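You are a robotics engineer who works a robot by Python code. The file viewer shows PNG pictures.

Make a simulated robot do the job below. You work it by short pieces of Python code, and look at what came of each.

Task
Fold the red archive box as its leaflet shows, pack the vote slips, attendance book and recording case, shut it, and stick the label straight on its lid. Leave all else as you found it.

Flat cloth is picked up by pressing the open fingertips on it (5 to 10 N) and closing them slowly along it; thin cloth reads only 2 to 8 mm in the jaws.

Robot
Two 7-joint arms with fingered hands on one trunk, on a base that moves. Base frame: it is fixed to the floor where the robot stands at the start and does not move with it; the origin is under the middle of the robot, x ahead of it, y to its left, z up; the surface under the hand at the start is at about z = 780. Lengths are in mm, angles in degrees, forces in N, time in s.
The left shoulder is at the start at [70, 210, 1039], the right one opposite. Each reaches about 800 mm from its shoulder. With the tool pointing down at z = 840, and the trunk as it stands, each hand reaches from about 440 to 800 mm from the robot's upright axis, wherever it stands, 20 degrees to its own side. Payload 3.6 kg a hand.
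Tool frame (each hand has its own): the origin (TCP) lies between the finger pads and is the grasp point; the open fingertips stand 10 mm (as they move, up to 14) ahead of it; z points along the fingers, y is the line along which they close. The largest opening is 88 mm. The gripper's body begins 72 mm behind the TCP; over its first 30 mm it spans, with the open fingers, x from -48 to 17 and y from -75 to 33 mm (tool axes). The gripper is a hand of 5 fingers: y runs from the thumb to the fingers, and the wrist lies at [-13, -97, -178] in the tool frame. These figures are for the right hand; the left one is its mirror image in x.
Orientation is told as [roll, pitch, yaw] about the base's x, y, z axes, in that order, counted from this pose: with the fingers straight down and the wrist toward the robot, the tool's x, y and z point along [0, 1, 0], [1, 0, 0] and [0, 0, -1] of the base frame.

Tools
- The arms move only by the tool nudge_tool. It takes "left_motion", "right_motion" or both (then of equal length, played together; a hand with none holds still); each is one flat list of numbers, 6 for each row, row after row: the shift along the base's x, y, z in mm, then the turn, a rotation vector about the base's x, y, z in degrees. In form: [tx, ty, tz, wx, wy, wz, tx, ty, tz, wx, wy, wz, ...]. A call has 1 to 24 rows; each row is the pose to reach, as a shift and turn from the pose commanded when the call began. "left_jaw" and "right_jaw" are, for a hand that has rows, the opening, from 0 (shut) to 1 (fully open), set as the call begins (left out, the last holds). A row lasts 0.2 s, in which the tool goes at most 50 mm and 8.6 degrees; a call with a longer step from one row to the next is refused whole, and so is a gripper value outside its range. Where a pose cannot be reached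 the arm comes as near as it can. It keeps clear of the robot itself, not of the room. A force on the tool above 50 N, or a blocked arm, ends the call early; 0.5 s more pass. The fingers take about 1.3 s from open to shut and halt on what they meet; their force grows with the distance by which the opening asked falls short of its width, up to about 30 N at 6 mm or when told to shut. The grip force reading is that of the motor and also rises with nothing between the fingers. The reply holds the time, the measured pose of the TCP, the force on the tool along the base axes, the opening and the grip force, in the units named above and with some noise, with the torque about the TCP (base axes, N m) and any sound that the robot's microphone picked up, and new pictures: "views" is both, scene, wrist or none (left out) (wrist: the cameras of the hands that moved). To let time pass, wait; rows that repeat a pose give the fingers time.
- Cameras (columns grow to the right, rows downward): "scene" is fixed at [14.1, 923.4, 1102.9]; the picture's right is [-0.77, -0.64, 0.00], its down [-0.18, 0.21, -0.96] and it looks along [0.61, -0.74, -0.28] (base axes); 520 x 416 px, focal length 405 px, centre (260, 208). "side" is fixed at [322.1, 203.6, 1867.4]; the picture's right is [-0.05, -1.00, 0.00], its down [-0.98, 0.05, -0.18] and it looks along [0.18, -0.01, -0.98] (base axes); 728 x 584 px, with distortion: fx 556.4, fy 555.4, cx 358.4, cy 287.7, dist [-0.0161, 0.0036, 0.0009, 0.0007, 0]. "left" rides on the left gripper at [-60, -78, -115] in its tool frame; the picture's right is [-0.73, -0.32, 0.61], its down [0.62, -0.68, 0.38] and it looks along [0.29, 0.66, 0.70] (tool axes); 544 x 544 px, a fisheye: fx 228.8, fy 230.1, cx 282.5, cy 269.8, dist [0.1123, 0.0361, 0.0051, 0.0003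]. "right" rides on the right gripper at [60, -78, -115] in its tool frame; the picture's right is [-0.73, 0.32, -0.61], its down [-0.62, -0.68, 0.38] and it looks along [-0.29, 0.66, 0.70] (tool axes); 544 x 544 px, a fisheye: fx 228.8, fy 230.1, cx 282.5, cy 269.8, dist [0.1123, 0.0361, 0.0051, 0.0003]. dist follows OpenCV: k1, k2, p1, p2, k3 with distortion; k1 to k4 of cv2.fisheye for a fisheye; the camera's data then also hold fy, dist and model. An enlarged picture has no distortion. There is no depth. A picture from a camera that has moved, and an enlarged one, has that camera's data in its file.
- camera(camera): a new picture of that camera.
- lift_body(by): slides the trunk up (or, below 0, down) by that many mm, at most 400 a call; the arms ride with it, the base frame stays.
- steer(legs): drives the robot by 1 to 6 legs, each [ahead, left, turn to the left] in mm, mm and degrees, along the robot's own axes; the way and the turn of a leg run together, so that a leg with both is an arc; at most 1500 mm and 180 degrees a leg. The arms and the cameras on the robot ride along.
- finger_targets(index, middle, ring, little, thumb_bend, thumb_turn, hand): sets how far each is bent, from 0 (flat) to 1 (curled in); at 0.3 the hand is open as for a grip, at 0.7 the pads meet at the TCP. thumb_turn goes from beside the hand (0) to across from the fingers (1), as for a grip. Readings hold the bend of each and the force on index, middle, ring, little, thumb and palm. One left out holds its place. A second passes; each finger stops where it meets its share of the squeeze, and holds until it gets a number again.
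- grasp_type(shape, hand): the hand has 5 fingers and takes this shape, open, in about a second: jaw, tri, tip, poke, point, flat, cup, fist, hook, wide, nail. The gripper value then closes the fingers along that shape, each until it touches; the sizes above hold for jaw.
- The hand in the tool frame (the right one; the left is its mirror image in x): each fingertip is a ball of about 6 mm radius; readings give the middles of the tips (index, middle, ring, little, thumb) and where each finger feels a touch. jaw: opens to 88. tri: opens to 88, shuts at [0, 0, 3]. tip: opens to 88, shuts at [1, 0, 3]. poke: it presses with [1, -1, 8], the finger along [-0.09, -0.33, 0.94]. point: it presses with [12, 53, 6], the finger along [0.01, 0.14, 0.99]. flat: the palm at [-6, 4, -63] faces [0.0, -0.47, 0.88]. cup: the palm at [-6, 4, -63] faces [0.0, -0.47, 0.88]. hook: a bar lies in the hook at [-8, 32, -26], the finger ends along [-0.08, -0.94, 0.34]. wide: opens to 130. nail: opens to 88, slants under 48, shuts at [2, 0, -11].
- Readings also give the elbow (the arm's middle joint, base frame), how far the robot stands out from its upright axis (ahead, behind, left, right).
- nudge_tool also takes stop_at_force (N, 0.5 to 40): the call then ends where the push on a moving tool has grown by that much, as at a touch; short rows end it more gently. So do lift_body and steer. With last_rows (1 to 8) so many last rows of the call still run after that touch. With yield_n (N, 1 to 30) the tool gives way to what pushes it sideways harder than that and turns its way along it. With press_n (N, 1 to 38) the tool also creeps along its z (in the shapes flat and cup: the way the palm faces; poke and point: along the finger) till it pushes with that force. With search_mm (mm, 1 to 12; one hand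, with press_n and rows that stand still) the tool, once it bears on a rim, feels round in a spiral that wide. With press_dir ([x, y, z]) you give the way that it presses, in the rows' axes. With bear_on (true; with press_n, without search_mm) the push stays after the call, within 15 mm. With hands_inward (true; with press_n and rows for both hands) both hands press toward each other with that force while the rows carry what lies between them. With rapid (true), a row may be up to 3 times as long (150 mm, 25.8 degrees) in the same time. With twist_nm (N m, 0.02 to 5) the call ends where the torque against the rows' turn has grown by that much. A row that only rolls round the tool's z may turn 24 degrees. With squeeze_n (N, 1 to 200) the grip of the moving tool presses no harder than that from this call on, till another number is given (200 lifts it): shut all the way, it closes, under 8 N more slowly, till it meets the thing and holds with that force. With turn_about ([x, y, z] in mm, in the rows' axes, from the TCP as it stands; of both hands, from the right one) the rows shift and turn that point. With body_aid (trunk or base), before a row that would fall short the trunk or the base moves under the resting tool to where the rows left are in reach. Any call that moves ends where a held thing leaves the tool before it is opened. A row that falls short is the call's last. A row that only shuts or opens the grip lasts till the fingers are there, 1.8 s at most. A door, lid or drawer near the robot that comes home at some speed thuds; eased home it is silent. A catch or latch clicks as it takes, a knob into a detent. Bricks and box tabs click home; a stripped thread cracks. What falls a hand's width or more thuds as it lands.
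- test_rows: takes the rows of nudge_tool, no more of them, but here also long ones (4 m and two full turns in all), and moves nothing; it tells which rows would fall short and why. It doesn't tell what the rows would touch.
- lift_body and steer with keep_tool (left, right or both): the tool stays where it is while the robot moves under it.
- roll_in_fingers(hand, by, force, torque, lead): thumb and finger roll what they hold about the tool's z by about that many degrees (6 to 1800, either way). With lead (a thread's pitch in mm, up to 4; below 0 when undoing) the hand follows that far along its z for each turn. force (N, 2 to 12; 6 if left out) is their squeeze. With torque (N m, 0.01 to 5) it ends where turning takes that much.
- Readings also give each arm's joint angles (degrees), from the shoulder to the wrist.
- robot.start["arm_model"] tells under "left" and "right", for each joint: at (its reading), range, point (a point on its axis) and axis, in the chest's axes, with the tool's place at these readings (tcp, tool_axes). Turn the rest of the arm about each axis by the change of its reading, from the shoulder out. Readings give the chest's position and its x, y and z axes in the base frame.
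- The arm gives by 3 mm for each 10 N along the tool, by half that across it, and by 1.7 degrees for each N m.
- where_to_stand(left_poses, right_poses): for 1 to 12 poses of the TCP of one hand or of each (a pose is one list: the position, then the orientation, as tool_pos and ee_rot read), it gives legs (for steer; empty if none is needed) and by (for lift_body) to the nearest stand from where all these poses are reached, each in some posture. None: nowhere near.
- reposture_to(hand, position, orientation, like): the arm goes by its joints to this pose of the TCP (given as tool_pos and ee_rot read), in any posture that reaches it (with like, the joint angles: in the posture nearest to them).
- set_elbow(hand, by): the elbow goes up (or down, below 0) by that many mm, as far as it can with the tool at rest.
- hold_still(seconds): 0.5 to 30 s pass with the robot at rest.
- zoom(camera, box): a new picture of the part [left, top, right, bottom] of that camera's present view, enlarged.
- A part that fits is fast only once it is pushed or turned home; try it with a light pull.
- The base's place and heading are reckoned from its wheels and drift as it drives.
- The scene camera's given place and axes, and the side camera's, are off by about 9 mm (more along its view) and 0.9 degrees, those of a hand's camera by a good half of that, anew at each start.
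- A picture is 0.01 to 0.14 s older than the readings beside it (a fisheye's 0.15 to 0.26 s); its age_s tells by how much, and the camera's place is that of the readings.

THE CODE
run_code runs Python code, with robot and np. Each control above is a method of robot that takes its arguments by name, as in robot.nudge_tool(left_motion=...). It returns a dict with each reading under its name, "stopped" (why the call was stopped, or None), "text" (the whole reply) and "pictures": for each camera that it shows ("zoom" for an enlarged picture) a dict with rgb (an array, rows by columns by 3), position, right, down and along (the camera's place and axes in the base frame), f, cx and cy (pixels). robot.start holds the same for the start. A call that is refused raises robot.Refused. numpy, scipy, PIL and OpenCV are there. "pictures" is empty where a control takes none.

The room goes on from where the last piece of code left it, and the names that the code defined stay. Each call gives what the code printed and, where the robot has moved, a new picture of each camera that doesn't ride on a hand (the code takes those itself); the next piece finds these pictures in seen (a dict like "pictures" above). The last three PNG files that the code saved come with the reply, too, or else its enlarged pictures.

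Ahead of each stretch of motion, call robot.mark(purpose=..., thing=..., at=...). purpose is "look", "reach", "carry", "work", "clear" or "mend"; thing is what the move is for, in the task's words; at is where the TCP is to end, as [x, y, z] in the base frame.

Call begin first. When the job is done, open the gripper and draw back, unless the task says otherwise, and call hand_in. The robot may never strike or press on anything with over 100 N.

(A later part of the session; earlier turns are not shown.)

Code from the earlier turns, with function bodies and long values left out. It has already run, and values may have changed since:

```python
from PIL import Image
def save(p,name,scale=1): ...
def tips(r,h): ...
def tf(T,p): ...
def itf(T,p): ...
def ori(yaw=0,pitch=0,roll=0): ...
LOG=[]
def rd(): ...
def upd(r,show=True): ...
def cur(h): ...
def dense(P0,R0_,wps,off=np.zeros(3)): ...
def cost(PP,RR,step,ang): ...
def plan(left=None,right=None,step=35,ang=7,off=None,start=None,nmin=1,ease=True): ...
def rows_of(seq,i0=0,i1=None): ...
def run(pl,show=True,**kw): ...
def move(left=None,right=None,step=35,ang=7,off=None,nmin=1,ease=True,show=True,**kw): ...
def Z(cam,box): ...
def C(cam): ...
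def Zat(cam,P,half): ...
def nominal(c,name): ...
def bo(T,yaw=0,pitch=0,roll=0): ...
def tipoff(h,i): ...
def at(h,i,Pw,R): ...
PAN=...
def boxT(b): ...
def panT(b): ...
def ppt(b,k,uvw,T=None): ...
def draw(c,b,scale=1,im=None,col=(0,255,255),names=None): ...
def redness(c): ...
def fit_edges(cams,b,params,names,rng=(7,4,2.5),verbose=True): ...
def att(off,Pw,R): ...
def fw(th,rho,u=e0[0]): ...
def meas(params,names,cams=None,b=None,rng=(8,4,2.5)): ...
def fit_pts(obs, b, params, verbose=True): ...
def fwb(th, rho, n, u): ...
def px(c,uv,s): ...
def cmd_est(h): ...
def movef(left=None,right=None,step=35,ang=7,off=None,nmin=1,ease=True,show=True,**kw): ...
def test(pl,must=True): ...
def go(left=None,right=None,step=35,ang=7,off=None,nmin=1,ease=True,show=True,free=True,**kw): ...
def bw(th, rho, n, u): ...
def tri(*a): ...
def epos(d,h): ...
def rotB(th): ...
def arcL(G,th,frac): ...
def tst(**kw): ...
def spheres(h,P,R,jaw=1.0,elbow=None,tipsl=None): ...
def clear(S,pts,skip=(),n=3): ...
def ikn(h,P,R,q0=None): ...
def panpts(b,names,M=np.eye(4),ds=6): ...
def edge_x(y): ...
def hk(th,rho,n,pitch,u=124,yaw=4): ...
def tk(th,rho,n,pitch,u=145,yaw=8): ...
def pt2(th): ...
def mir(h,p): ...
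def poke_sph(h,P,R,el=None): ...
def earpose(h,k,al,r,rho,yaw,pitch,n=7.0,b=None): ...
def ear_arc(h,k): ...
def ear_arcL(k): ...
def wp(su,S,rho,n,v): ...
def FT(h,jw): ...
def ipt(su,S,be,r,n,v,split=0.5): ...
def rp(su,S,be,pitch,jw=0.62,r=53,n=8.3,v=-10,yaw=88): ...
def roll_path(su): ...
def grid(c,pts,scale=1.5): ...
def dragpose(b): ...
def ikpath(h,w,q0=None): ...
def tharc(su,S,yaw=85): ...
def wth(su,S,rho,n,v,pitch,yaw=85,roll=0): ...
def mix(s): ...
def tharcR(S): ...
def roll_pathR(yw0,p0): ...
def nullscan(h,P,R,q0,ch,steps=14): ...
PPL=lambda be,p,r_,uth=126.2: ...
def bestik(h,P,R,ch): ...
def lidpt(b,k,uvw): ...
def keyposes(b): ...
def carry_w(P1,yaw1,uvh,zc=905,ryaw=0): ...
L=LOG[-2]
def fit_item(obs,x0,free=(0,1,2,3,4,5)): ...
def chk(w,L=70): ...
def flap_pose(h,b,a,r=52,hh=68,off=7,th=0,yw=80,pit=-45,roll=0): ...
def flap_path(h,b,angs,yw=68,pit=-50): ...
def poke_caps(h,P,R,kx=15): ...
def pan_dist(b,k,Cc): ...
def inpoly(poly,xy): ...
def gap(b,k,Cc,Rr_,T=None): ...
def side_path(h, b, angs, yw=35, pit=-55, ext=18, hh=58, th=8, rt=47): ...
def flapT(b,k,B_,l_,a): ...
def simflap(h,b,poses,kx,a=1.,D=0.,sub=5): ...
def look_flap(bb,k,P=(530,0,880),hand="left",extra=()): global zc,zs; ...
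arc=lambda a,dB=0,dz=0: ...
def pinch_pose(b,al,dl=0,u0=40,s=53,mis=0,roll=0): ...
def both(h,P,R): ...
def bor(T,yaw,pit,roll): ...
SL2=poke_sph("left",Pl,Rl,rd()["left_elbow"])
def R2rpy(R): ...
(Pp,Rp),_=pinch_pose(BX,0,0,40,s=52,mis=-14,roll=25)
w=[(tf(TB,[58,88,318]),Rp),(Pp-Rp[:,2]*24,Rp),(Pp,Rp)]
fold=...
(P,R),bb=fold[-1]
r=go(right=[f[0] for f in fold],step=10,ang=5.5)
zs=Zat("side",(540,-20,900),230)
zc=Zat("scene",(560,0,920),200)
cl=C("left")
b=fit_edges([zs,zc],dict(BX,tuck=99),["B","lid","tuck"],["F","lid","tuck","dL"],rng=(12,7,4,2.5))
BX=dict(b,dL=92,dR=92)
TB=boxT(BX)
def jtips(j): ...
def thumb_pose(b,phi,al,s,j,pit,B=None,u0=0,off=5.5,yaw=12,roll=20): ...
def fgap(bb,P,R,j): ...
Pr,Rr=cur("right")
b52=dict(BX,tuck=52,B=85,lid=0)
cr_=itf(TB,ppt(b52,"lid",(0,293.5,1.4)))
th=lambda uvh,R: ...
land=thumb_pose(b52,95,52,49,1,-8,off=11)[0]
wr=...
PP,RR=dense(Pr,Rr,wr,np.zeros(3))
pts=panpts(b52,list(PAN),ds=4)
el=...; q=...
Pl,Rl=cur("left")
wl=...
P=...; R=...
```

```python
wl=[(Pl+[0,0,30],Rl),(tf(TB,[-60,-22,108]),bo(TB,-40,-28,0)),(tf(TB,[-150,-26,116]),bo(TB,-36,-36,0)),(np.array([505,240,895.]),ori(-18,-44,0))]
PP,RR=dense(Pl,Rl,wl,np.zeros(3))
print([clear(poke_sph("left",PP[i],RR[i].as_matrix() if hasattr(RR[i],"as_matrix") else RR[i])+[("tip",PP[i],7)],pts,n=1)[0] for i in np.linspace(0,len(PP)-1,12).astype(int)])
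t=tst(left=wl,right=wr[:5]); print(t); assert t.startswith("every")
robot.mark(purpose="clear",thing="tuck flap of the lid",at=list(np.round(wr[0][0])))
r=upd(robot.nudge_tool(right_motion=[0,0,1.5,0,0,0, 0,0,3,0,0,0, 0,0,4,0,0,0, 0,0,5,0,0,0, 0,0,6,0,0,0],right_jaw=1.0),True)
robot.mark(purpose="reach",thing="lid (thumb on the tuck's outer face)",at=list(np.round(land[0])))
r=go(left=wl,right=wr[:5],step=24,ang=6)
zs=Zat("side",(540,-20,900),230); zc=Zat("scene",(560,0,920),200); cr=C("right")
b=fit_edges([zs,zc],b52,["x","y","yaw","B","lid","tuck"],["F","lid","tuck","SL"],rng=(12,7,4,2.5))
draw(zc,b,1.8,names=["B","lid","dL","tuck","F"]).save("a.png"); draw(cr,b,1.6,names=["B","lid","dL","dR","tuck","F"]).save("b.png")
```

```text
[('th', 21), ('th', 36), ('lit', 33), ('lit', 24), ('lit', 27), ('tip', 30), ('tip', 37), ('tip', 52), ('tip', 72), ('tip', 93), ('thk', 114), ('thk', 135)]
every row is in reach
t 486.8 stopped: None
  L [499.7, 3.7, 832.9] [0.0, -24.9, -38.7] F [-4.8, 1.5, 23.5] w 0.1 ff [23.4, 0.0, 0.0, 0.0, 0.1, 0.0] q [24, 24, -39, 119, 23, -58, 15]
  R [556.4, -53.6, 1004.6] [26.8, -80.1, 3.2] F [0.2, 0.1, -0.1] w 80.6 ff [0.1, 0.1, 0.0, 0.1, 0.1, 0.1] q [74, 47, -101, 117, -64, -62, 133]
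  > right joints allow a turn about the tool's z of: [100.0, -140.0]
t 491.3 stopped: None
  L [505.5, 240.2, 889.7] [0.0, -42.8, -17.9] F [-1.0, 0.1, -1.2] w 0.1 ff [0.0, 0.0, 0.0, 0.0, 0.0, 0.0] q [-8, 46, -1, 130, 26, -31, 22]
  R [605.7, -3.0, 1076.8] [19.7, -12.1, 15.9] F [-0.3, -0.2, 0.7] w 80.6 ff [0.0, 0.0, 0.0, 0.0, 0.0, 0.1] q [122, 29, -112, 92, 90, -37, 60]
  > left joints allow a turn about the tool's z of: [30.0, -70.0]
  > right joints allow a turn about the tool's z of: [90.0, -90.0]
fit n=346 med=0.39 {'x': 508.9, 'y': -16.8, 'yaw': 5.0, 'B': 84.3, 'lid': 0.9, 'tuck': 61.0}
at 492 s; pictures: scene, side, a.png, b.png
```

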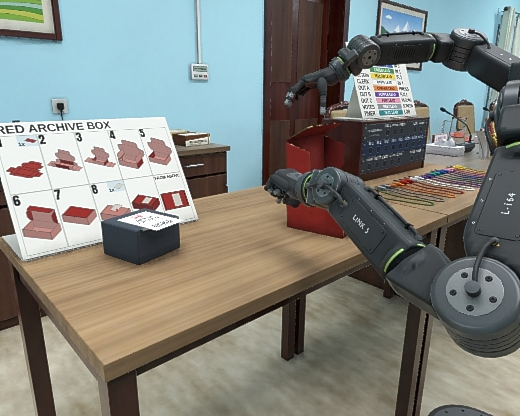

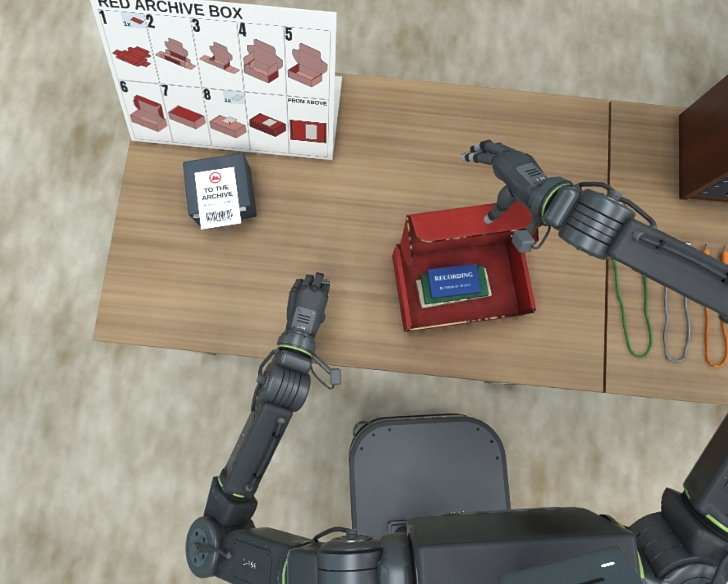

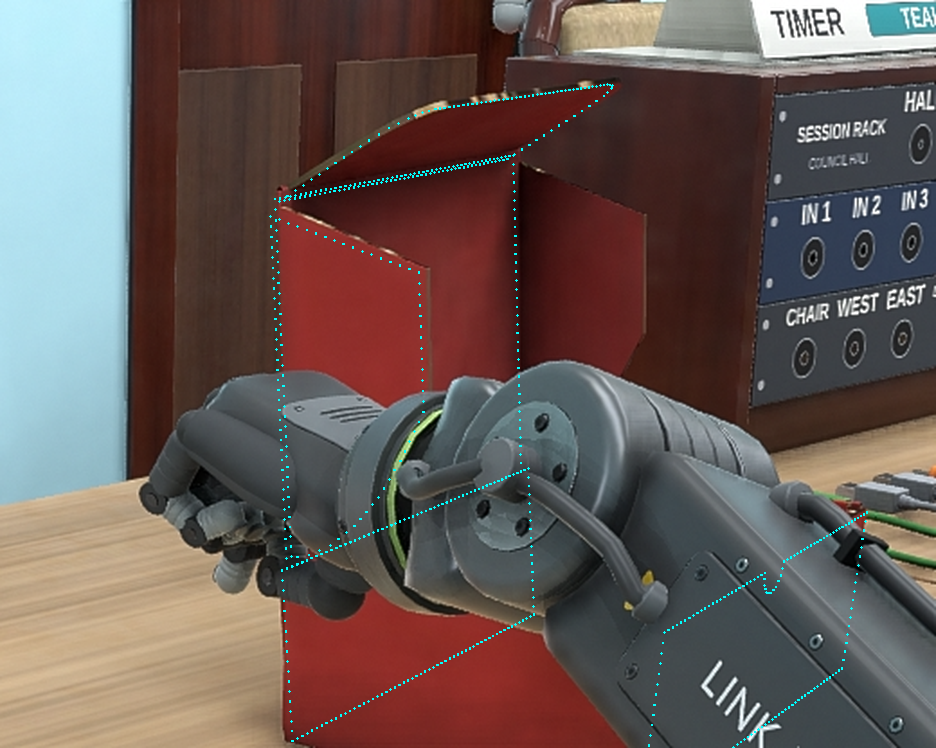

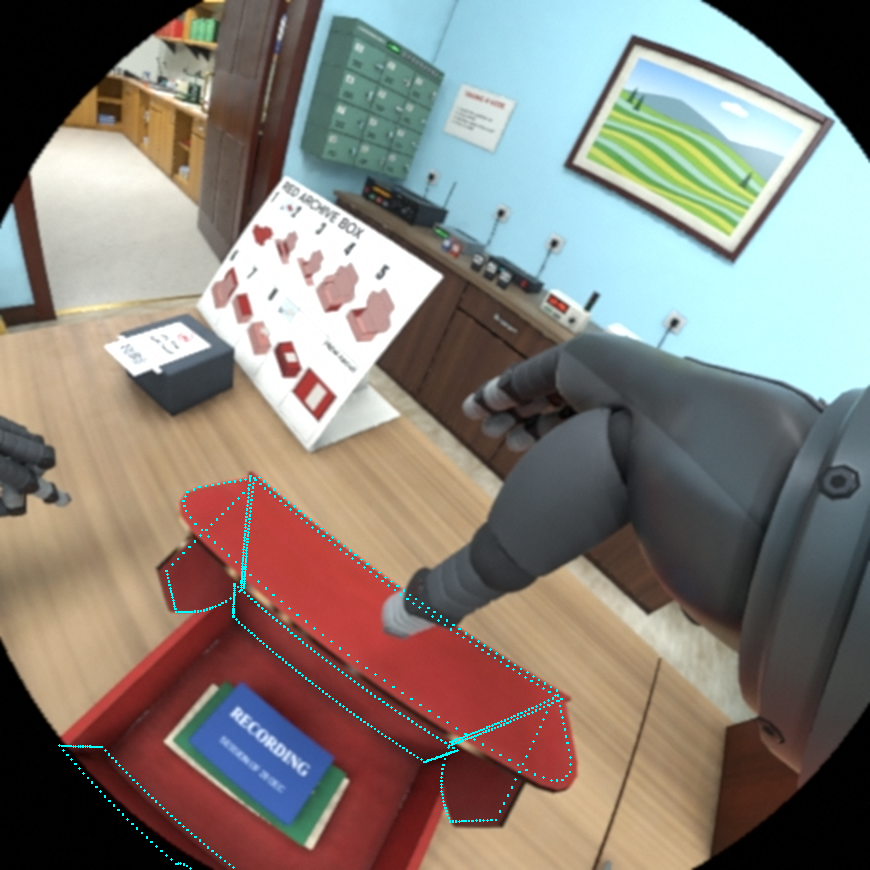

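```python
BX=dict(b,dL=92,dR=92); TB=boxT(BX)
phi0=180-BX["B"]-BX["lid"]
sched=[(phi0,61,50,-11,BX["B"],12),(phi0-1,62,50,-10,BX["B"],5.5),(85,66,49,-8,85.5,5.5),(70,71,47.5,-5,87.5,5.5),(55,76,46,-3,89,5.5),(42,78,44.5,-1,90,5.5),(31,78,43,0,90,5.5)]
tp_=[thumb_pose(BX,ph,al,s,1,pit,B,off=off) for ph,al,s,pit,B,off in sched]
q=None
for (P,R),bb in tp_:
    q,e,el=ikn("right",P,R,q); g=fgap(bb,P,R,1); print(np.round(itf(TB,P+R@jtips(1)[4])),np.round(q).astype(int),"finger gap",np.round(g[0]),"c",np.round(g[1]),clear(spheres("right",P,R,1,el),panpts(bb,list(PAN),ds=4),skip=("thtip","tip"),n=2))
print(tst(right=[x[0] for x in tp_]))
robot.mark(purpose="work",thing="lid of the box",at=list(np.round(tp_[4][0][0])))
r=go(right=[x[0] for x in tp_[:5]],step=12,ang=5); print(r["right_fingertips"][4],r["right_touch"])
def look_lid(bb,params=("x","y","yaw","B","lid","tuck"),names=("F","lid","tuck","SL")):
    global zs,zc,cl,cr
    zs=Zat("side",(510,-20,860),200); zc=Zat("scene",(510,0,870),170); cl=C("left"); cr=C("right")
    b=fit_edges([zs,zc],bb,list(params),list(names),rng=(10,6,4,2.5))
    print("phi",round(180-b["B"]-b["lid"],1),"thumb on tuck",np.round(itf(panT(b)["tuck"],tips(rd(),"right")[4])-[0,293.5,0],1))
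    draw(zs,b,1.4,names=["lid","tuck","F"]).save("a.png"); draw(zc,b,1.8,names=["lid","tuck","F","B"]).save("b.png")
    im=Image.new("RGB",(1088,544)); im.paste(Image.fromarray(cl["rgb"]),(0,0)); im.paste(Image.fromarray(cr["rgb"]),(544,0)); im.resize((1632,816),Image.LANCZOS).save("c.png")
    return b
b=look_lid(tp_[4][1])
```

```text
[  0.  60. 258.] [ 118   27 -112   88   91  -35   57] finger gap [48. 53. 56. 55.] c [-63. -58. -57. -67.] [('th', 17), ('palm', 75)]
[ -0.  53. 251.] [ 118   27 -113   90   90  -35   58] finger gap [45. 50. 53. 53.] c [-53. -49. -47. -57.] [('th', 11), ('palm', 70)]
[ -0.  24. 241.] [ 120   29 -115   97   87  -36   64] finger gap [47. 50. 54. 55.] c [-32. -27. -25. -35.] [('th', 13), ('f1', 59)]
[  0. -19. 217.] [ 122   32 -117  107   81  -36   74] finger gap [43. 45. 47. 52.] c [ 2.  9. 11.  2.] [('th', 15), ('f0', 45)]
[  0. -53. 183.] [ 121   33 -120  115   72  -36   85] finger gap [31. 31. 33. 40.] c [33. 39. 43. 35.] [('th', 14), ('f1', 36)]
[ -0. -74. 151.] [ 118   34 -121  119   65  -37   91] finger gap [16. 14. 15. 24.] c [54. 60. 64. 58.] [('th', 12), ('f1', 22)]
[ -0. -85. 122.] [ 114   34 -122  120   58  -38   96] finger gap [ 2. -1. -1.  9.] c [67. 72. 76. 72.] [('f2', 8), ('f1', 9)]
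every row is in reach
t 497.6 stopped: None
  L [505.6, 240.2, 889.8] [0.0, -42.8, -17.9] F [0.1, 0.8, -0.2] w 0.1 ff [0.1, 0.0, 0.0, 0.0, 0.0, 0.0] q [-8, 46, -1, 130, 26, -32, 22]
  R [503.1, -8.6, 966.4] [20.0, -2.7, 16.8] F [0.1, 0.1, 2.3] w 77.5 ff [0.0, 0.0, 0.1, 0.0, 2.2, 0.0] q [120, 35, -118, 115, 72, -38, 83]
  > right joints allow a turn about the tool's z of: [120.0, -20.0]
[0.2, -46.4, 0.7] [None, None, None, None, [-0.6, -44.2, 6.4]]
fit n=296 med=0.38 {'x': 509.0, 'y': -16.9, 'yaw': 5.1, 'B': 91.1, 'lid': 32.9, 'tuck': 81.0}
phi 56.0 thumb on tuck [ 0.2 42.9 -6.4]
at 498 s; pictures: scene, side, a.png, b.png, c.png
```

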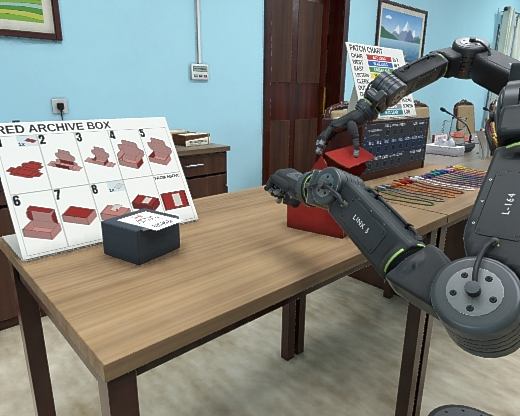

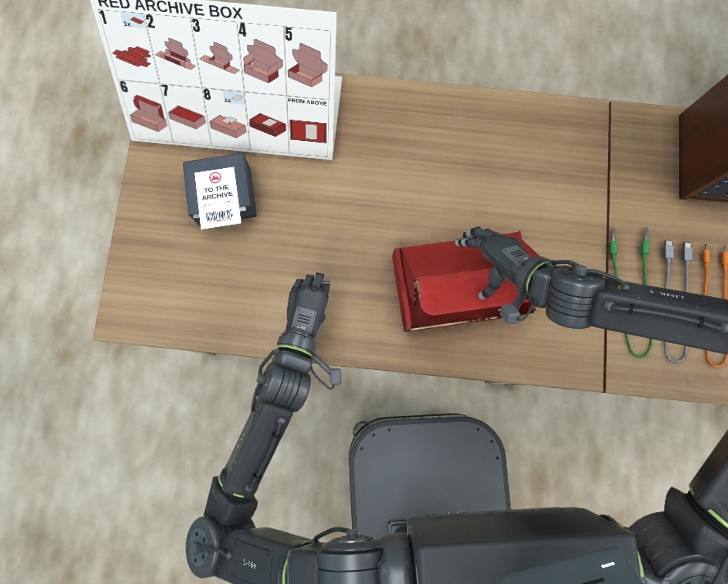

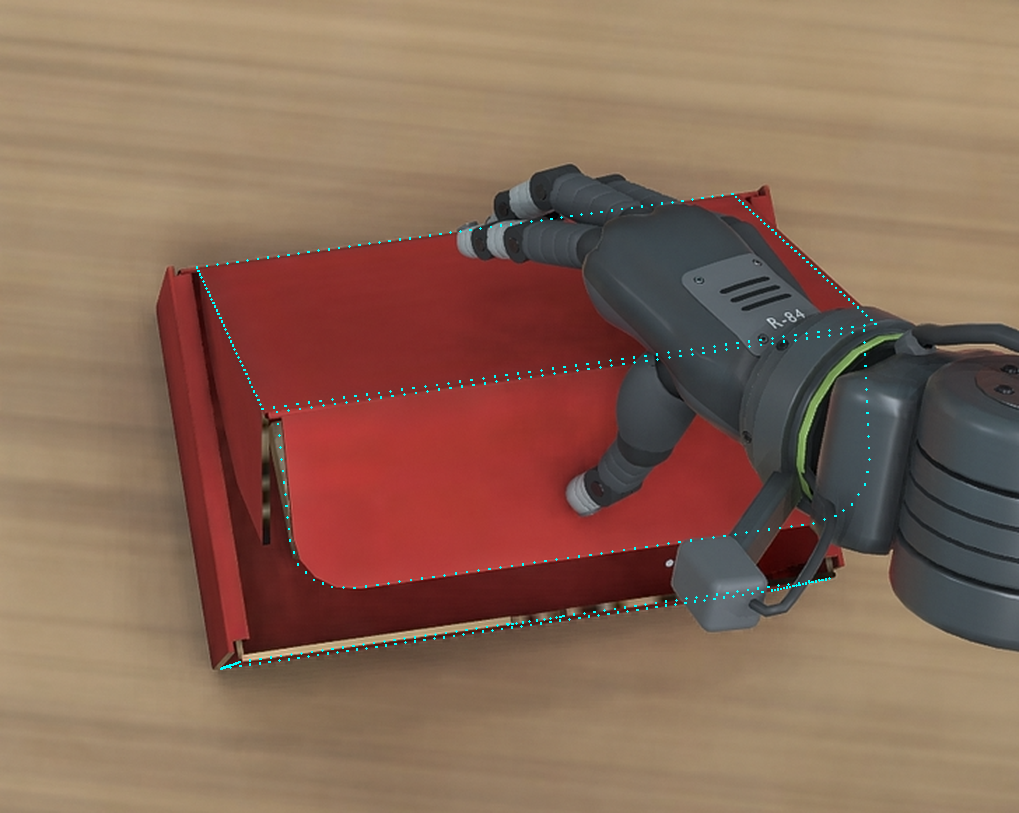

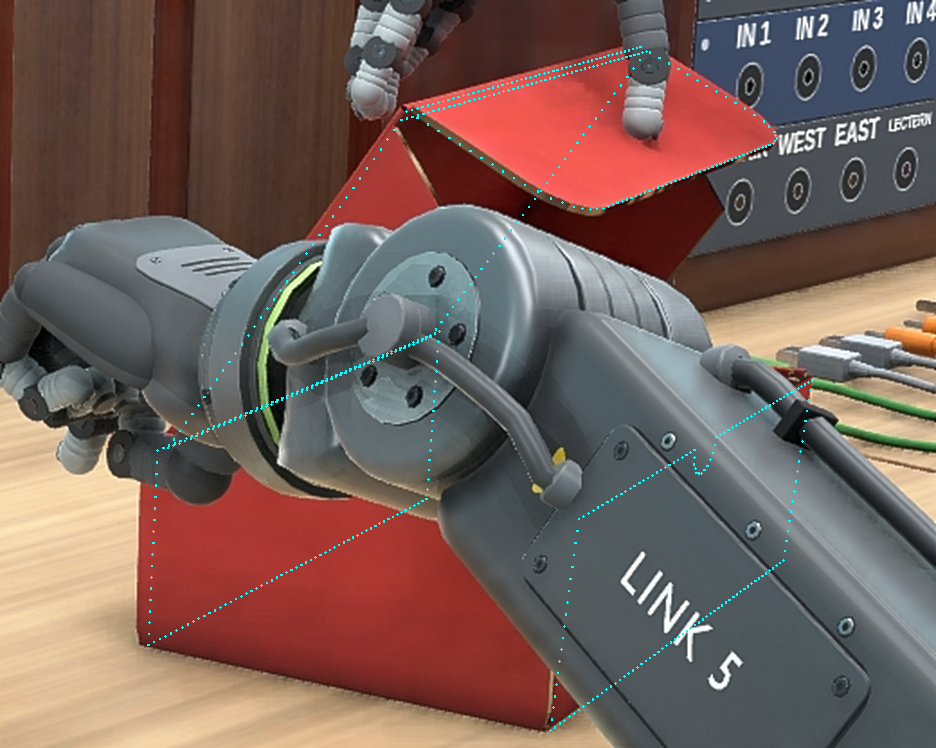

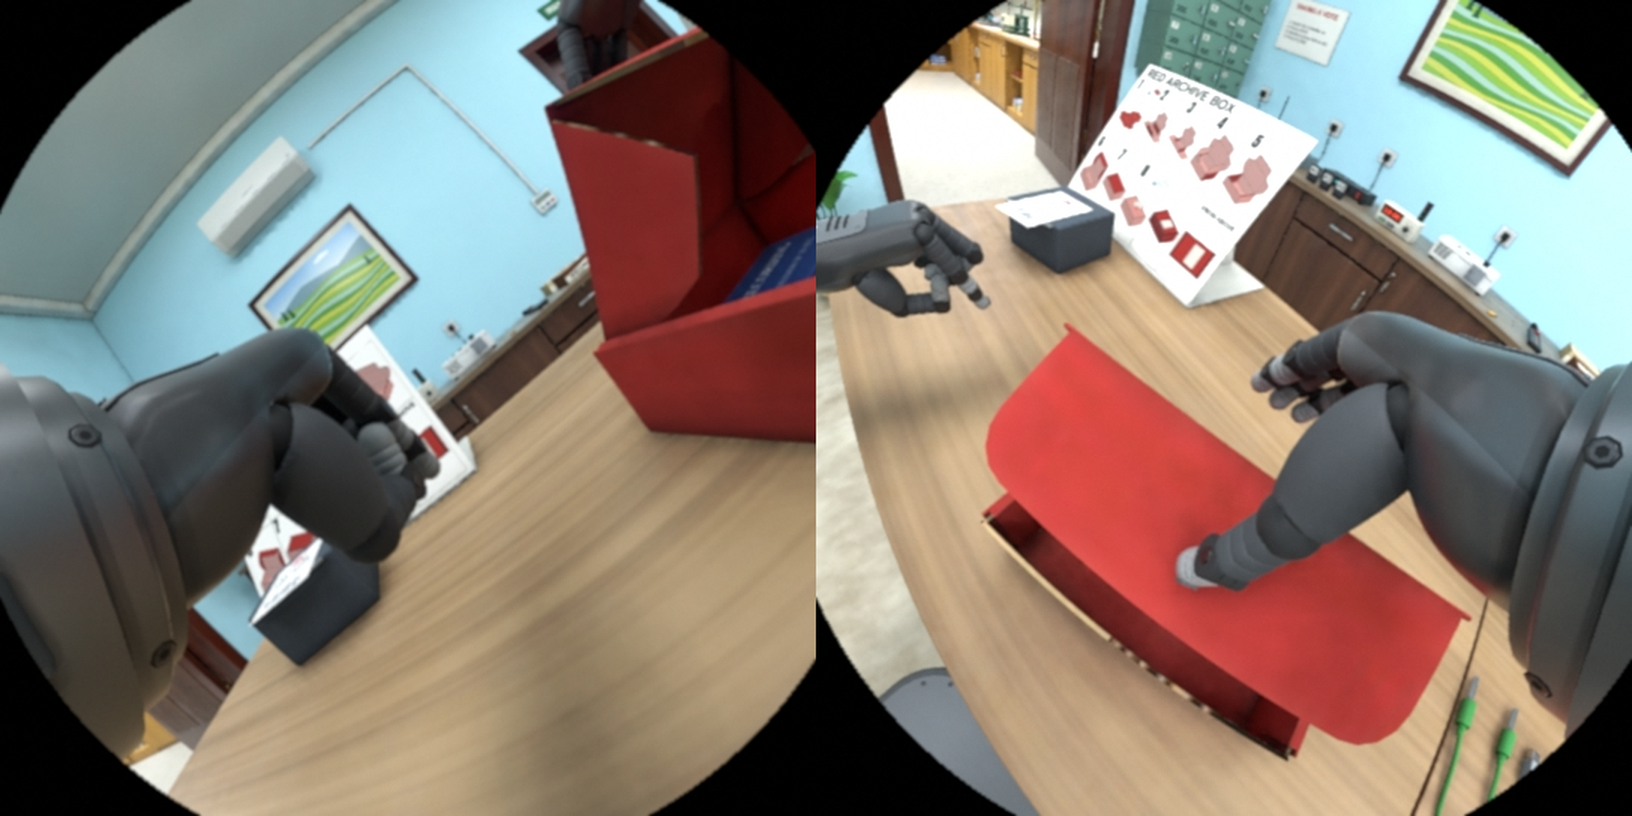

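```python
BX=dict(b); TB=boxT(BX); r=rd(); FTr=np.array(r["right_fingertips"]); print(FTr)
def tpose(b,phi,al,s,pit,ft,B=91,off=6.3,u0=0,yaw=12,roll=20):
    bb=dict(b,B=B,lid=180-B-phi,tuck=al); return att(ft[4],ppt(bb,"tuck",(u0,293.5+s,-off)),bor(boxT(b),yaw,pit,roll)),bb
def fg(bb,P,R,ft): 
    L=itf(panT(bb)["lid"],P+ft[:4]@R.T); return np.round(-L[:,2]-6.3,1),np.round(293.5-L[:,1]),np.round(L[:,0])
seq=[tpose(BX,ph,al,s,pit,FTr) for ph,al,s,pit in ((48,81,42,-1.5),(40,81,41,0),(32,81,40,1))]
for (P,R),bb in seq: print(np.round(itf(TB,P+R@FTr[4])),fg(bb,P,R,FTr),np.round(itf(TB,ppt(bb,"tuck",(0,360.5,0)))))
robot.mark(purpose="work",thing="lid of the box",at=list(np.round(seq[-1][0][0])))
r=go(right=[x[0] for x in seq],step=11,ang=5); print(r["right_fingertips"],r["right_touch"])
b=look_lid(seq[-1][1]); print(fg(b,*cur("right"),np.array(r["right_fingertips"])))
```

```text
[[  4.8  49.2   1.3]
 [ -8.3  50.6   4.1]
 [-23.1  50.1  -1. ]
 [-36.1  48.9 -16.6]
 [  0.2 -46.4   0.7]]
[ -0. -64. 166.] (array([23. , 21.2, 23.1, 31.5]), array([45., 53., 55., 49.]), array([-24., -14.,   2.,  19.])) [ -0. -81. 147.]
[  0. -75. 146.] (array([13.2, 10.2, 11.7, 21.1]), array([56., 64., 66., 61.]), array([-24., -13.,   2.,  19.])) [ -0. -90. 124.]
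[  0. -83. 126.] (array([ 2.4, -1.7, -0.5,  9.6]), array([65., 72., 74., 71.]), array([-24., -13.,   2.,  19.])) [ -0. -96. 101.]
t 500.5 stopped: None
  L [505.4, 240.2, 889.8] [0.0, -42.8, -17.9] F [-0.4, -0.1, 0.2] w 0.1 ff [0.0, 0.0, 0.0, 0.0, 0.0, 0.0] q [-8, 46, -1, 130, 26, -32, 22]
  R [472.7, -11.3, 906.0] [19.9, 0.8, 17.2] F [-2.0, -0.7, 2.3] w 77.7 ff [0.1, 0.6, 0.4, 0.0, 1.8, 0.0] q [113, 35, -120, 120, 60, -39, 92]
  > right joints allow a turn about the tool's z of: [130.0, -20.0]
[[4.8, 49.2, 1.3], [-8.9, 49.3, 2.9], [-23.1, 50.1, -1.0], [-36.1, 48.9, -16.6], [1.4, -48.2, 1.2]] [None, [-9.9, 47.7, 7.6], [-23.5, 47.9, 4.3], None, [-0.9, -44.2, 3.8]]
fit n=265 med=0.33 {'x': 509.5, 'y': -16.9, 'yaw': 5.1, 'B': 91.2, 'lid': 56.6, 'tuck': 78.8}
phi 32.2 thumb on tuck [-0.5 40.7 -5.3]
(array([ 3.7, -0.1,  0.9, 11. ]), array([66., 71., 75., 72.]), array([-24., -12.,   2.,  20.]))
at 501 s; pictures: scene, side, a.png, b.png, c.png
```

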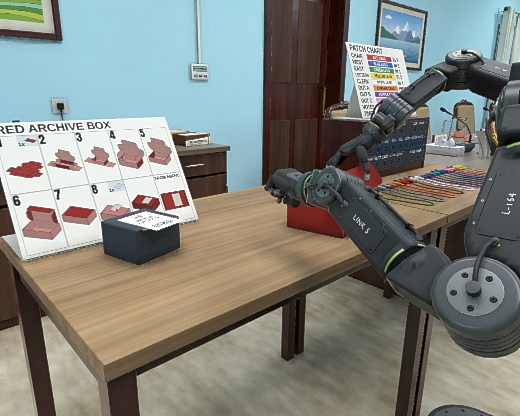

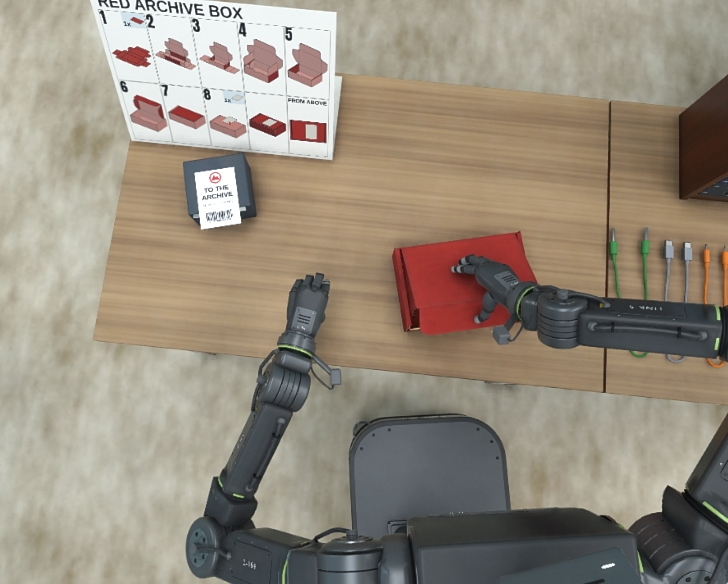

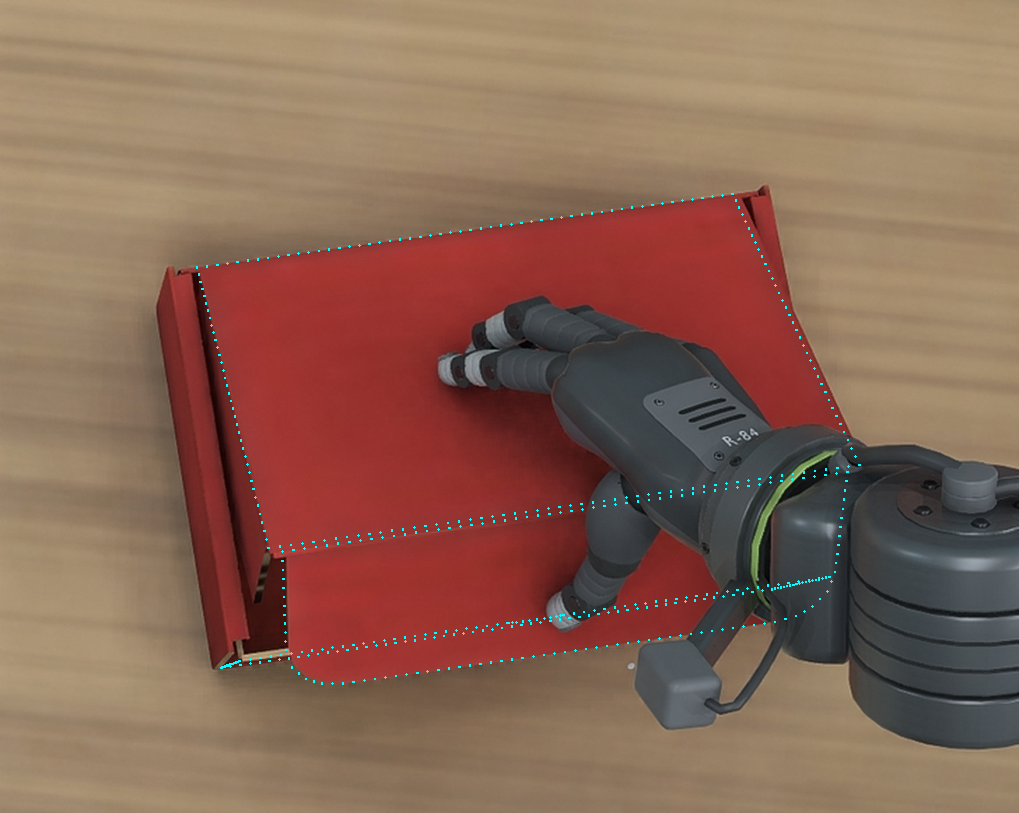

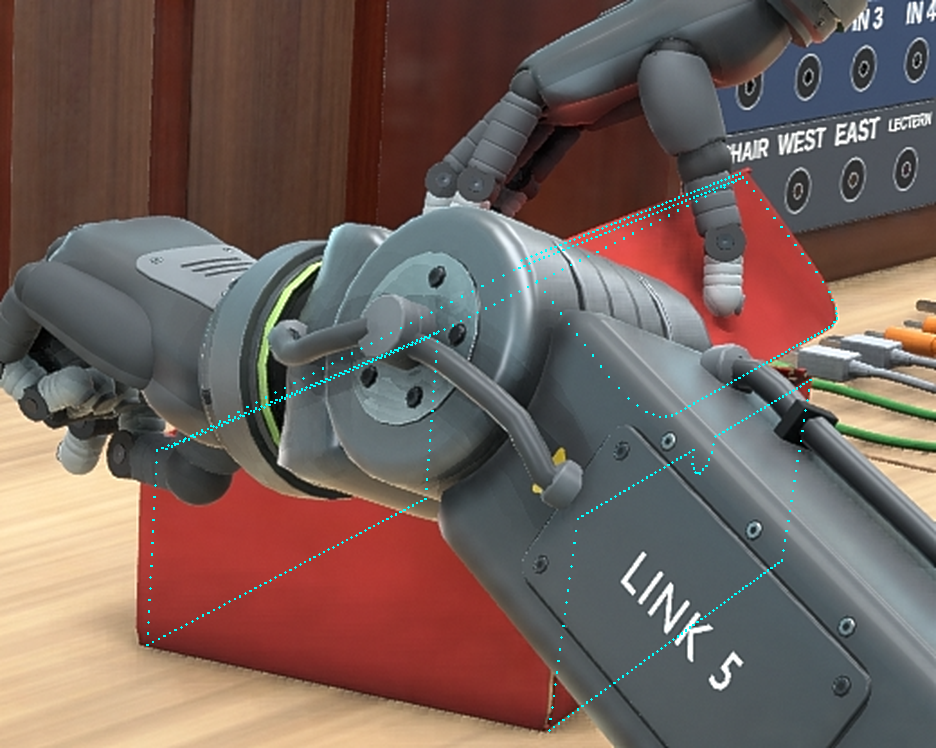

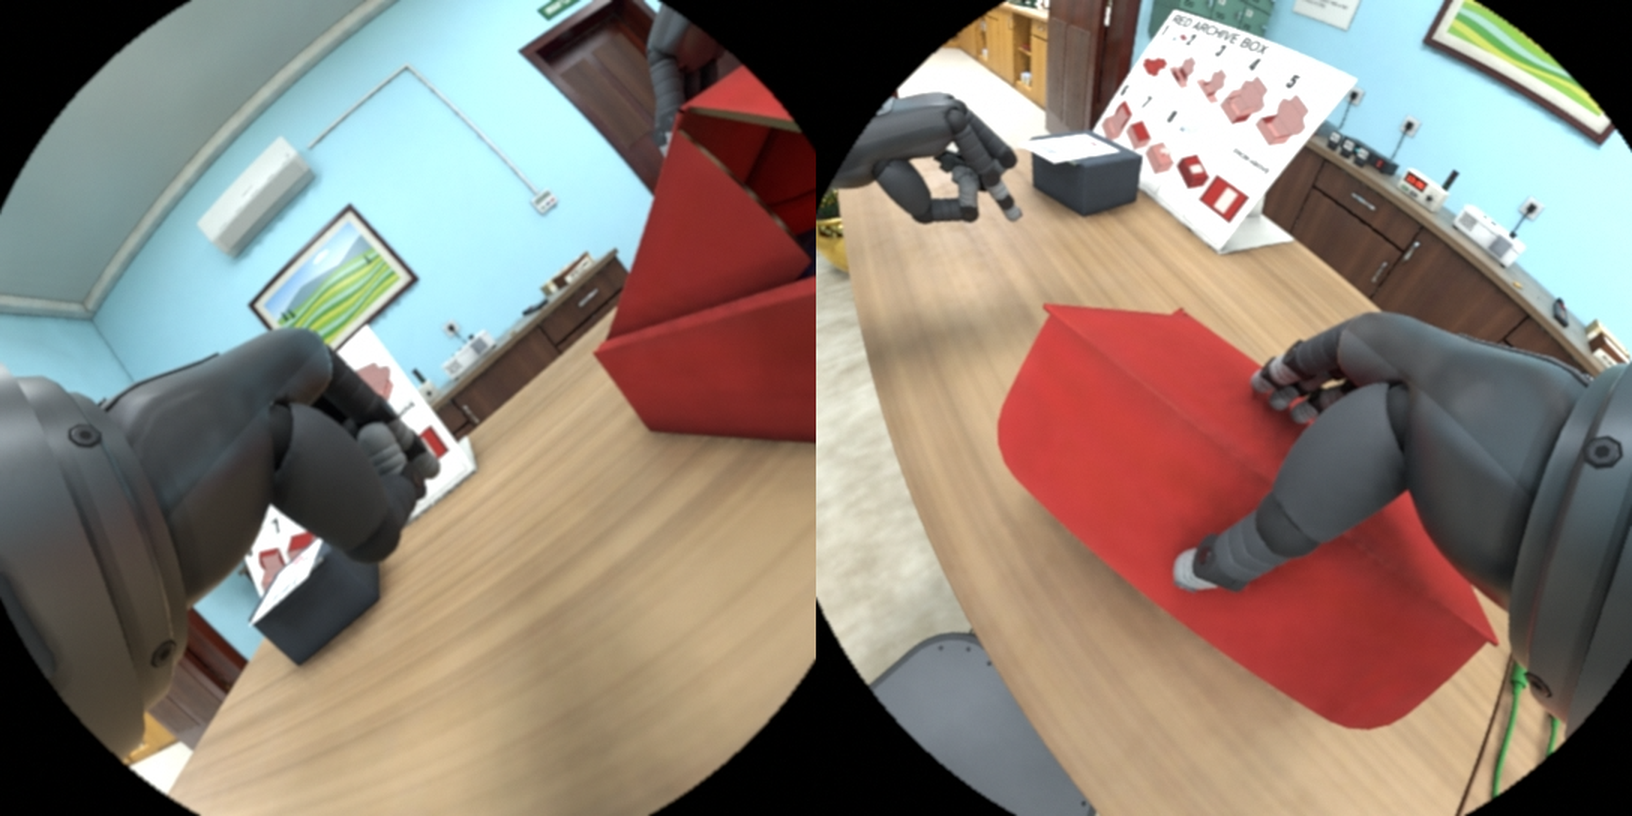

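```python
BX=dict(b); TB=boxT(BX)
ft=jtips(0.79); print(ft)
(P1,R1),bb=tpose(BX,31,104,34,-1.5,ft,off=5.5); print(fg(bb,P1,R1,ft),np.round(P1-cur("right")[0],1),np.round(itf(TB,ppt(bb,"tuck",(0,360.5,0)))))
robot.mark(purpose="work",thing="tuck flap of the lid",at=list(np.round(P1)))
pl=plan(None,[(P1,R1)],35,7,None,{"right":cur("right")},2,False)
seq_=pl["right"]; seq_=seq_+[seq_[-1]]*2
r=run({"right":seq_},right_jaw=0.79); print(r["right_fingertips"],r["right_touch"])
b=look_lid(bb); print(fg(b,*cur("right"),np.array(r["right_fingertips"])),np.round(itf(boxT(b),ppt(b,"tuck",(0,360.5,0))),1))
```

```text
[[  5.4  40.3   2.9]
 [ -9.2  40.8   3.3]
 [-23.   41.1   0.1]
 [-36.   39.3 -11.8]
 [  0.  -41.2   2.7]]
(array([ 1.2, -1.6, -1.4,  5.1]), array([67., 72., 76., 74.]), array([-22.,  -9.,   5.,  21.])) [ 8.  -0.5 -4.4] [ -0. -73.  85.]
t 502.1 stopped: None
  L [505.2, 240.2, 890.0] [0.0, -43.0, -17.9] F [-0.8, -0.8, 0.6] w 0.1 ff [0.0, 0.1, 0.1, 0.0, 0.0, 0.1] q [-8, 46, -1, 130, 26, -31, 22]
  R [479.5, -10.6, 903.8] [19.9, -1.5, 17.5] F [-2.0, -0.3, 4.6] w 77.8 ff [2.4, 0.6, 1.8, 0.0, 3.5, 0.1] q [111, 36, -120, 120, 56, -38, 94]
  > right joints allow a turn about the tool's z of: [130.0, -130.0]
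[[4.8, 42.4, 4.1], [-9.4, 48.1, 2.6], [-23.1, 46.3, -0.1], [-35.2, 41.9, -13.0], [0.4, -41.0, 3.1]] [[3.7, 41.8, 7.8], [-9.7, 44.9, 7.8], [-22.2, 43.5, 4.1], None, [-0.3, -37.0, 4.9]]
fit n=296 med=0.22 {'x': 515.5, 'y': -17.0, 'yaw': 4.4, 'B': 90.9, 'lid': 57.0, 'tuck': 91.5}
phi 32.1 thumb on tuck [-1.2 39.4 -4.5]
(array([-2.4, -0.5, -1.6,  4.6]), array([61., 71., 73., 68.]), array([-25., -12.,   2.,  18.])) [ -0.  -85.7  93.9]
at 502 s; pictures: scene, side, a.png, b.png, c.png
```

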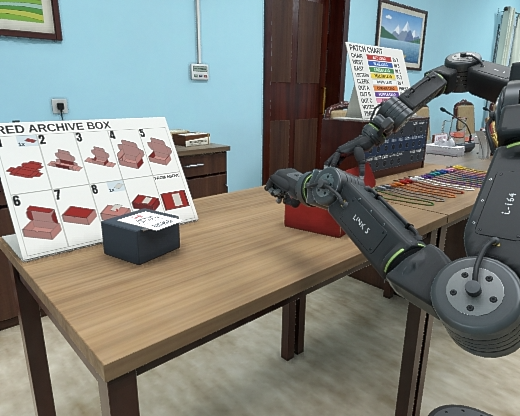

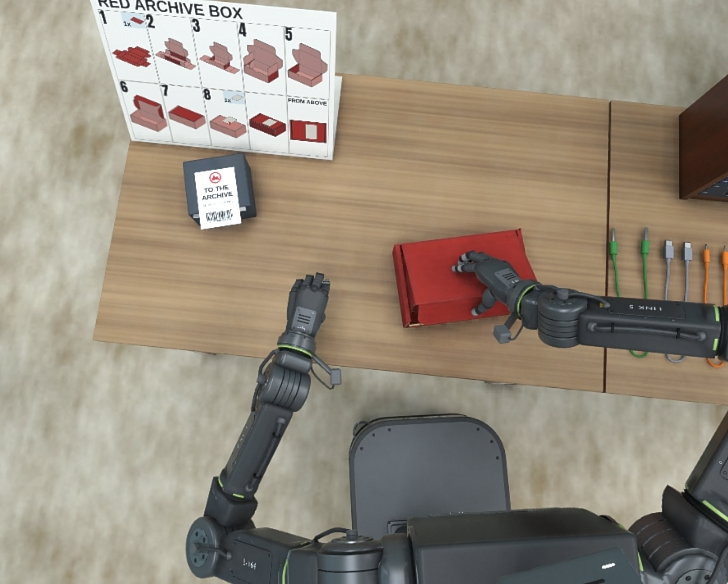

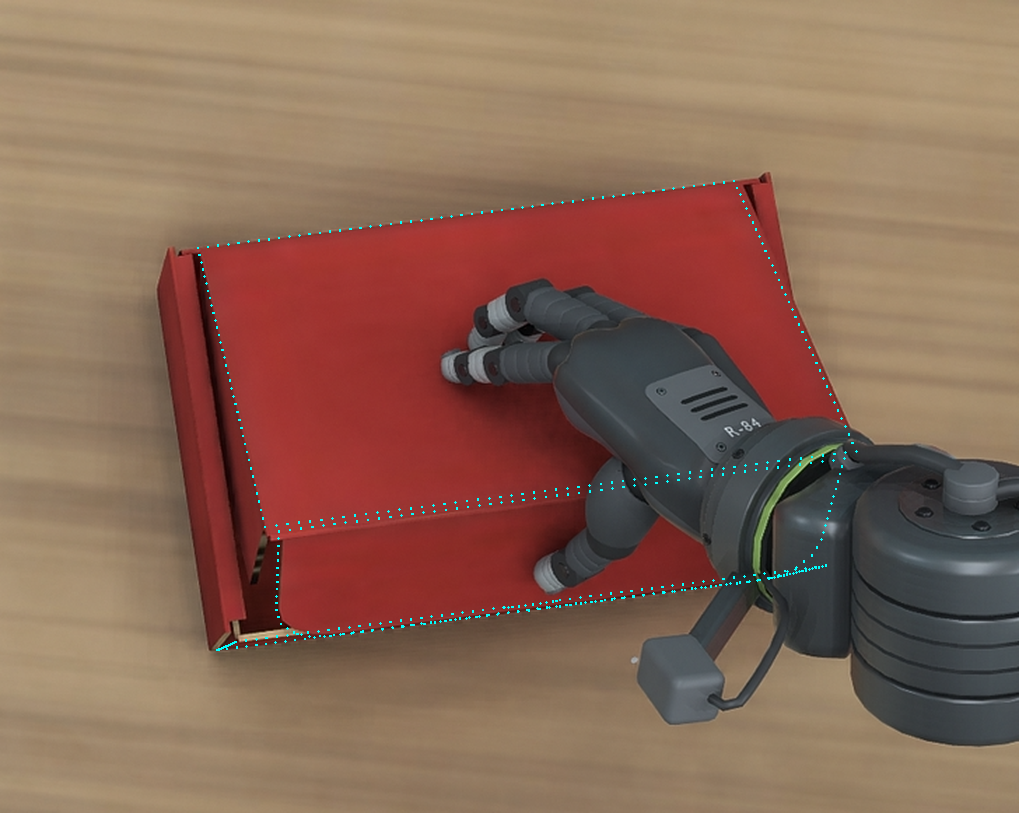

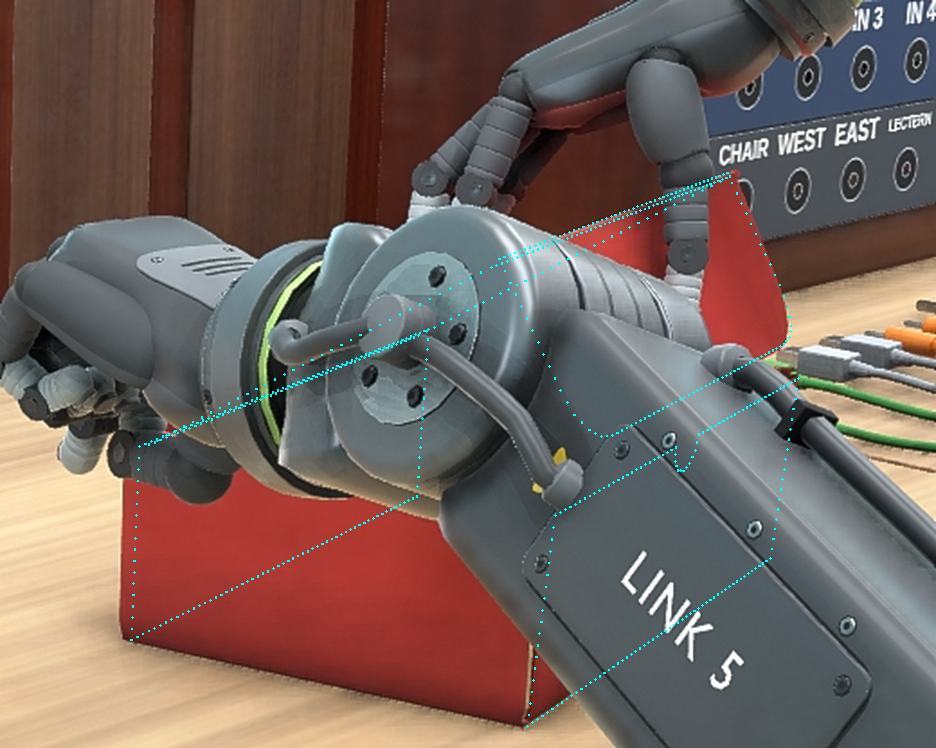

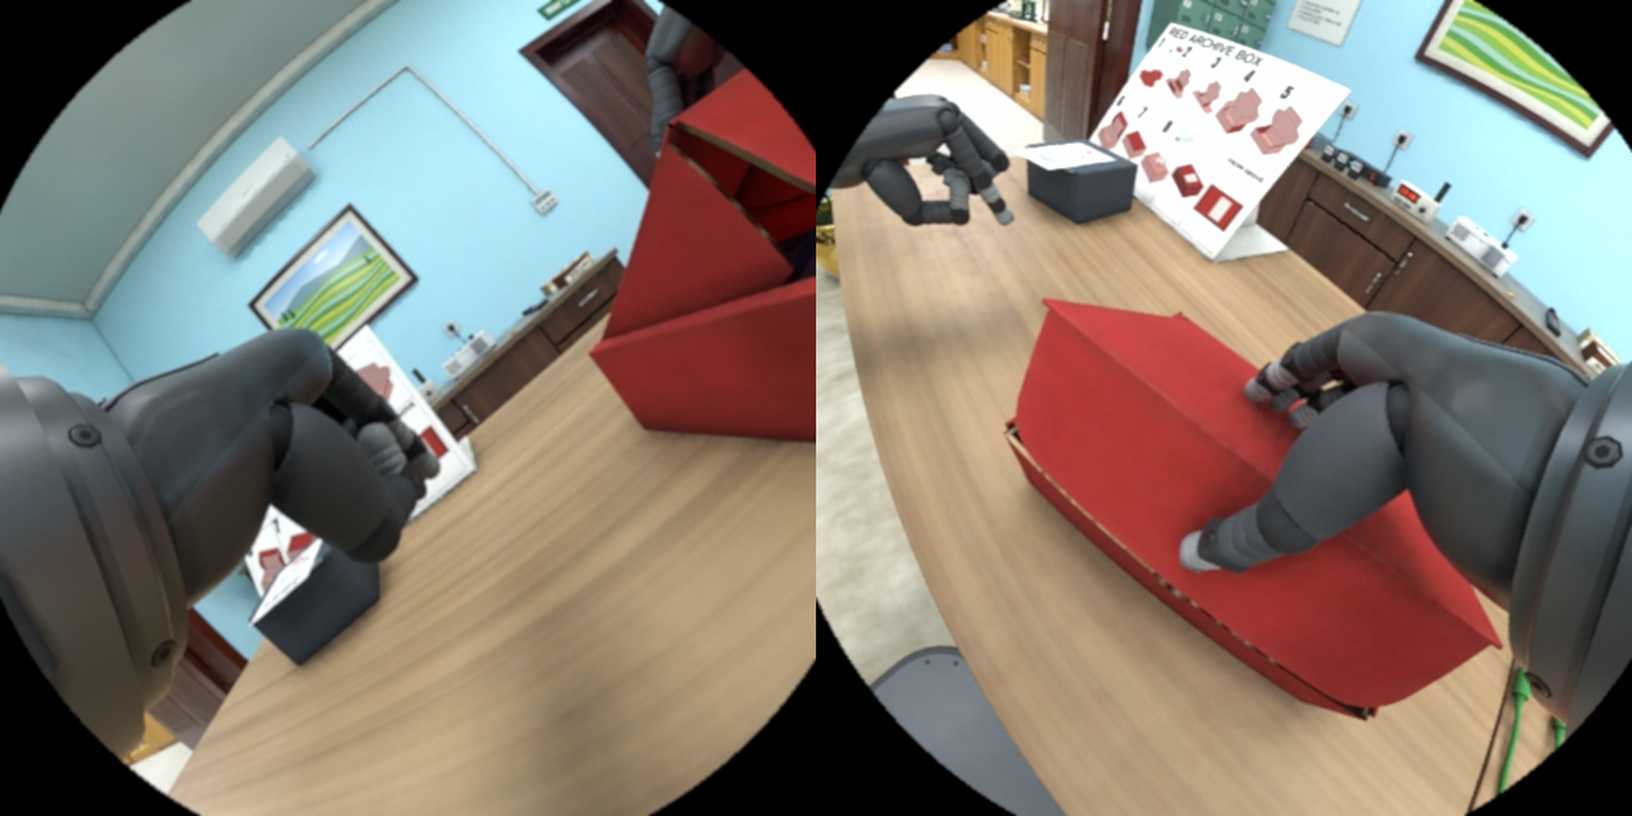

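```python
r=upd(robot.camera(camera="right")); print(r["right_fingertips"],r["right_bend"],r["right_finger_force"])
L=LOG[-2]; print(L["right_fingertips"],L["right_bend"],L["right_finger_force"])
b=look_lid(b); print(fg(b,*cur("right"),np.array(r["right_fingertips"])),np.round(itf(boxT(b),ppt(b,"tuck",(0,360.5,0))),1))
seen_=[(round(L[h+"_bend"][4],2),L[h+"_fingertips"][4][1],round(L[h+"_bend"][1],2),L[h+"_fingertips"][1][1]) for L in LOG for h in ("left","right") if L.get(h+"_shape")=="jaw" and max(L[h+"_finger forces"])<0.5]
print(sorted(set(seen_))[::4])
```

```text
t None stopped: None
  > taken
Traceback (most recent call last):
  File "code188", line 1, in <module>
    r=upd(robot.camera(camera="right")); print(r["right_fingertips"],r["right_bend"],r["right_finger_force"])
                                               ~^^^^^^^^^^^^^^^^^^^^
KeyError: 'right_fingertips'
at 502 s; pictures: none, as the robot has not moved
```

```python
r=rd(); print(r["right_fingertips"],r["right_bend"],r["right_finger_force"])
b=look_lid(b); print(fg(b,*cur("right"),np.array(r["right_fingertips"])),np.round(itf(boxT(b),ppt(b,"tuck",(0,360.5,0))),1))
seen_=[(round(L[h+"_bend"][4],2),L[h+"_fingertips"][4][1],round(L[h+"_bend"][1],2),L[h+"_fingertips"][1][1]) for L in LOG for h in ("left","right") if L.get(h+"_shape")=="jaw" and max(L[h+"_finger forces"])<0.5]
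print(sorted(set(seen_))[::3])
zt=Zat("right",ppt(b,"F",(-20,-148,1.4)),70); draw(zt,b,1.6,names=["tuck","F"]).save("c.png")
```

```text
[[4.8, 42.4, 4.1], [-9.4, 48.1, 2.6], [-23.1, 46.3, -0.1], [-35.2, 41.9, -13.0], [0.4, -41.0, 3.1]] [0.35, 0.32, 0.34, 0.38, 0.37, 0.98] 5.6
fit n=297 med=0.19 {'x': 515.5, 'y': -17.0, 'yaw': 4.4, 'B': 90.9, 'lid': 57.0, 'tuck': 91.5}
phi 32.1 thumb on tuck [-1.2 39.4 -4.5]
(array([-2.4, -0.5, -1.6,  4.6]), array([61., 71., 73., 68.]), array([-25., -12.,   2.,  18.])) [  0.  -85.7  93.9]
[(0.28, -50.1, 0.3, 51.1), (0.3, -50.1, 0.3, 50.7), (0.3, -49.6, 0.3, 50.3), (0.34, -51.4, 0.3, 49.9), (0.35, -50.9, 0.3, 50.0), (0.35, -46.9, 0.33, 46.8), (0.37, -42.6, 0.38, 40.9), (0.38, -43.7, 0.37, 42.4), (0.41, -39.6, 0.42, 37.3), (0.43, -36.7, 0.42, 36.7), (0.47, -34.5, 0.45, 33.3), (0.52, -25.1, 0.52, 26.4), (0.57, -22.1, 0.56, 20.9)]
at 502 s; pictures: a.png, b.png, c.png
```

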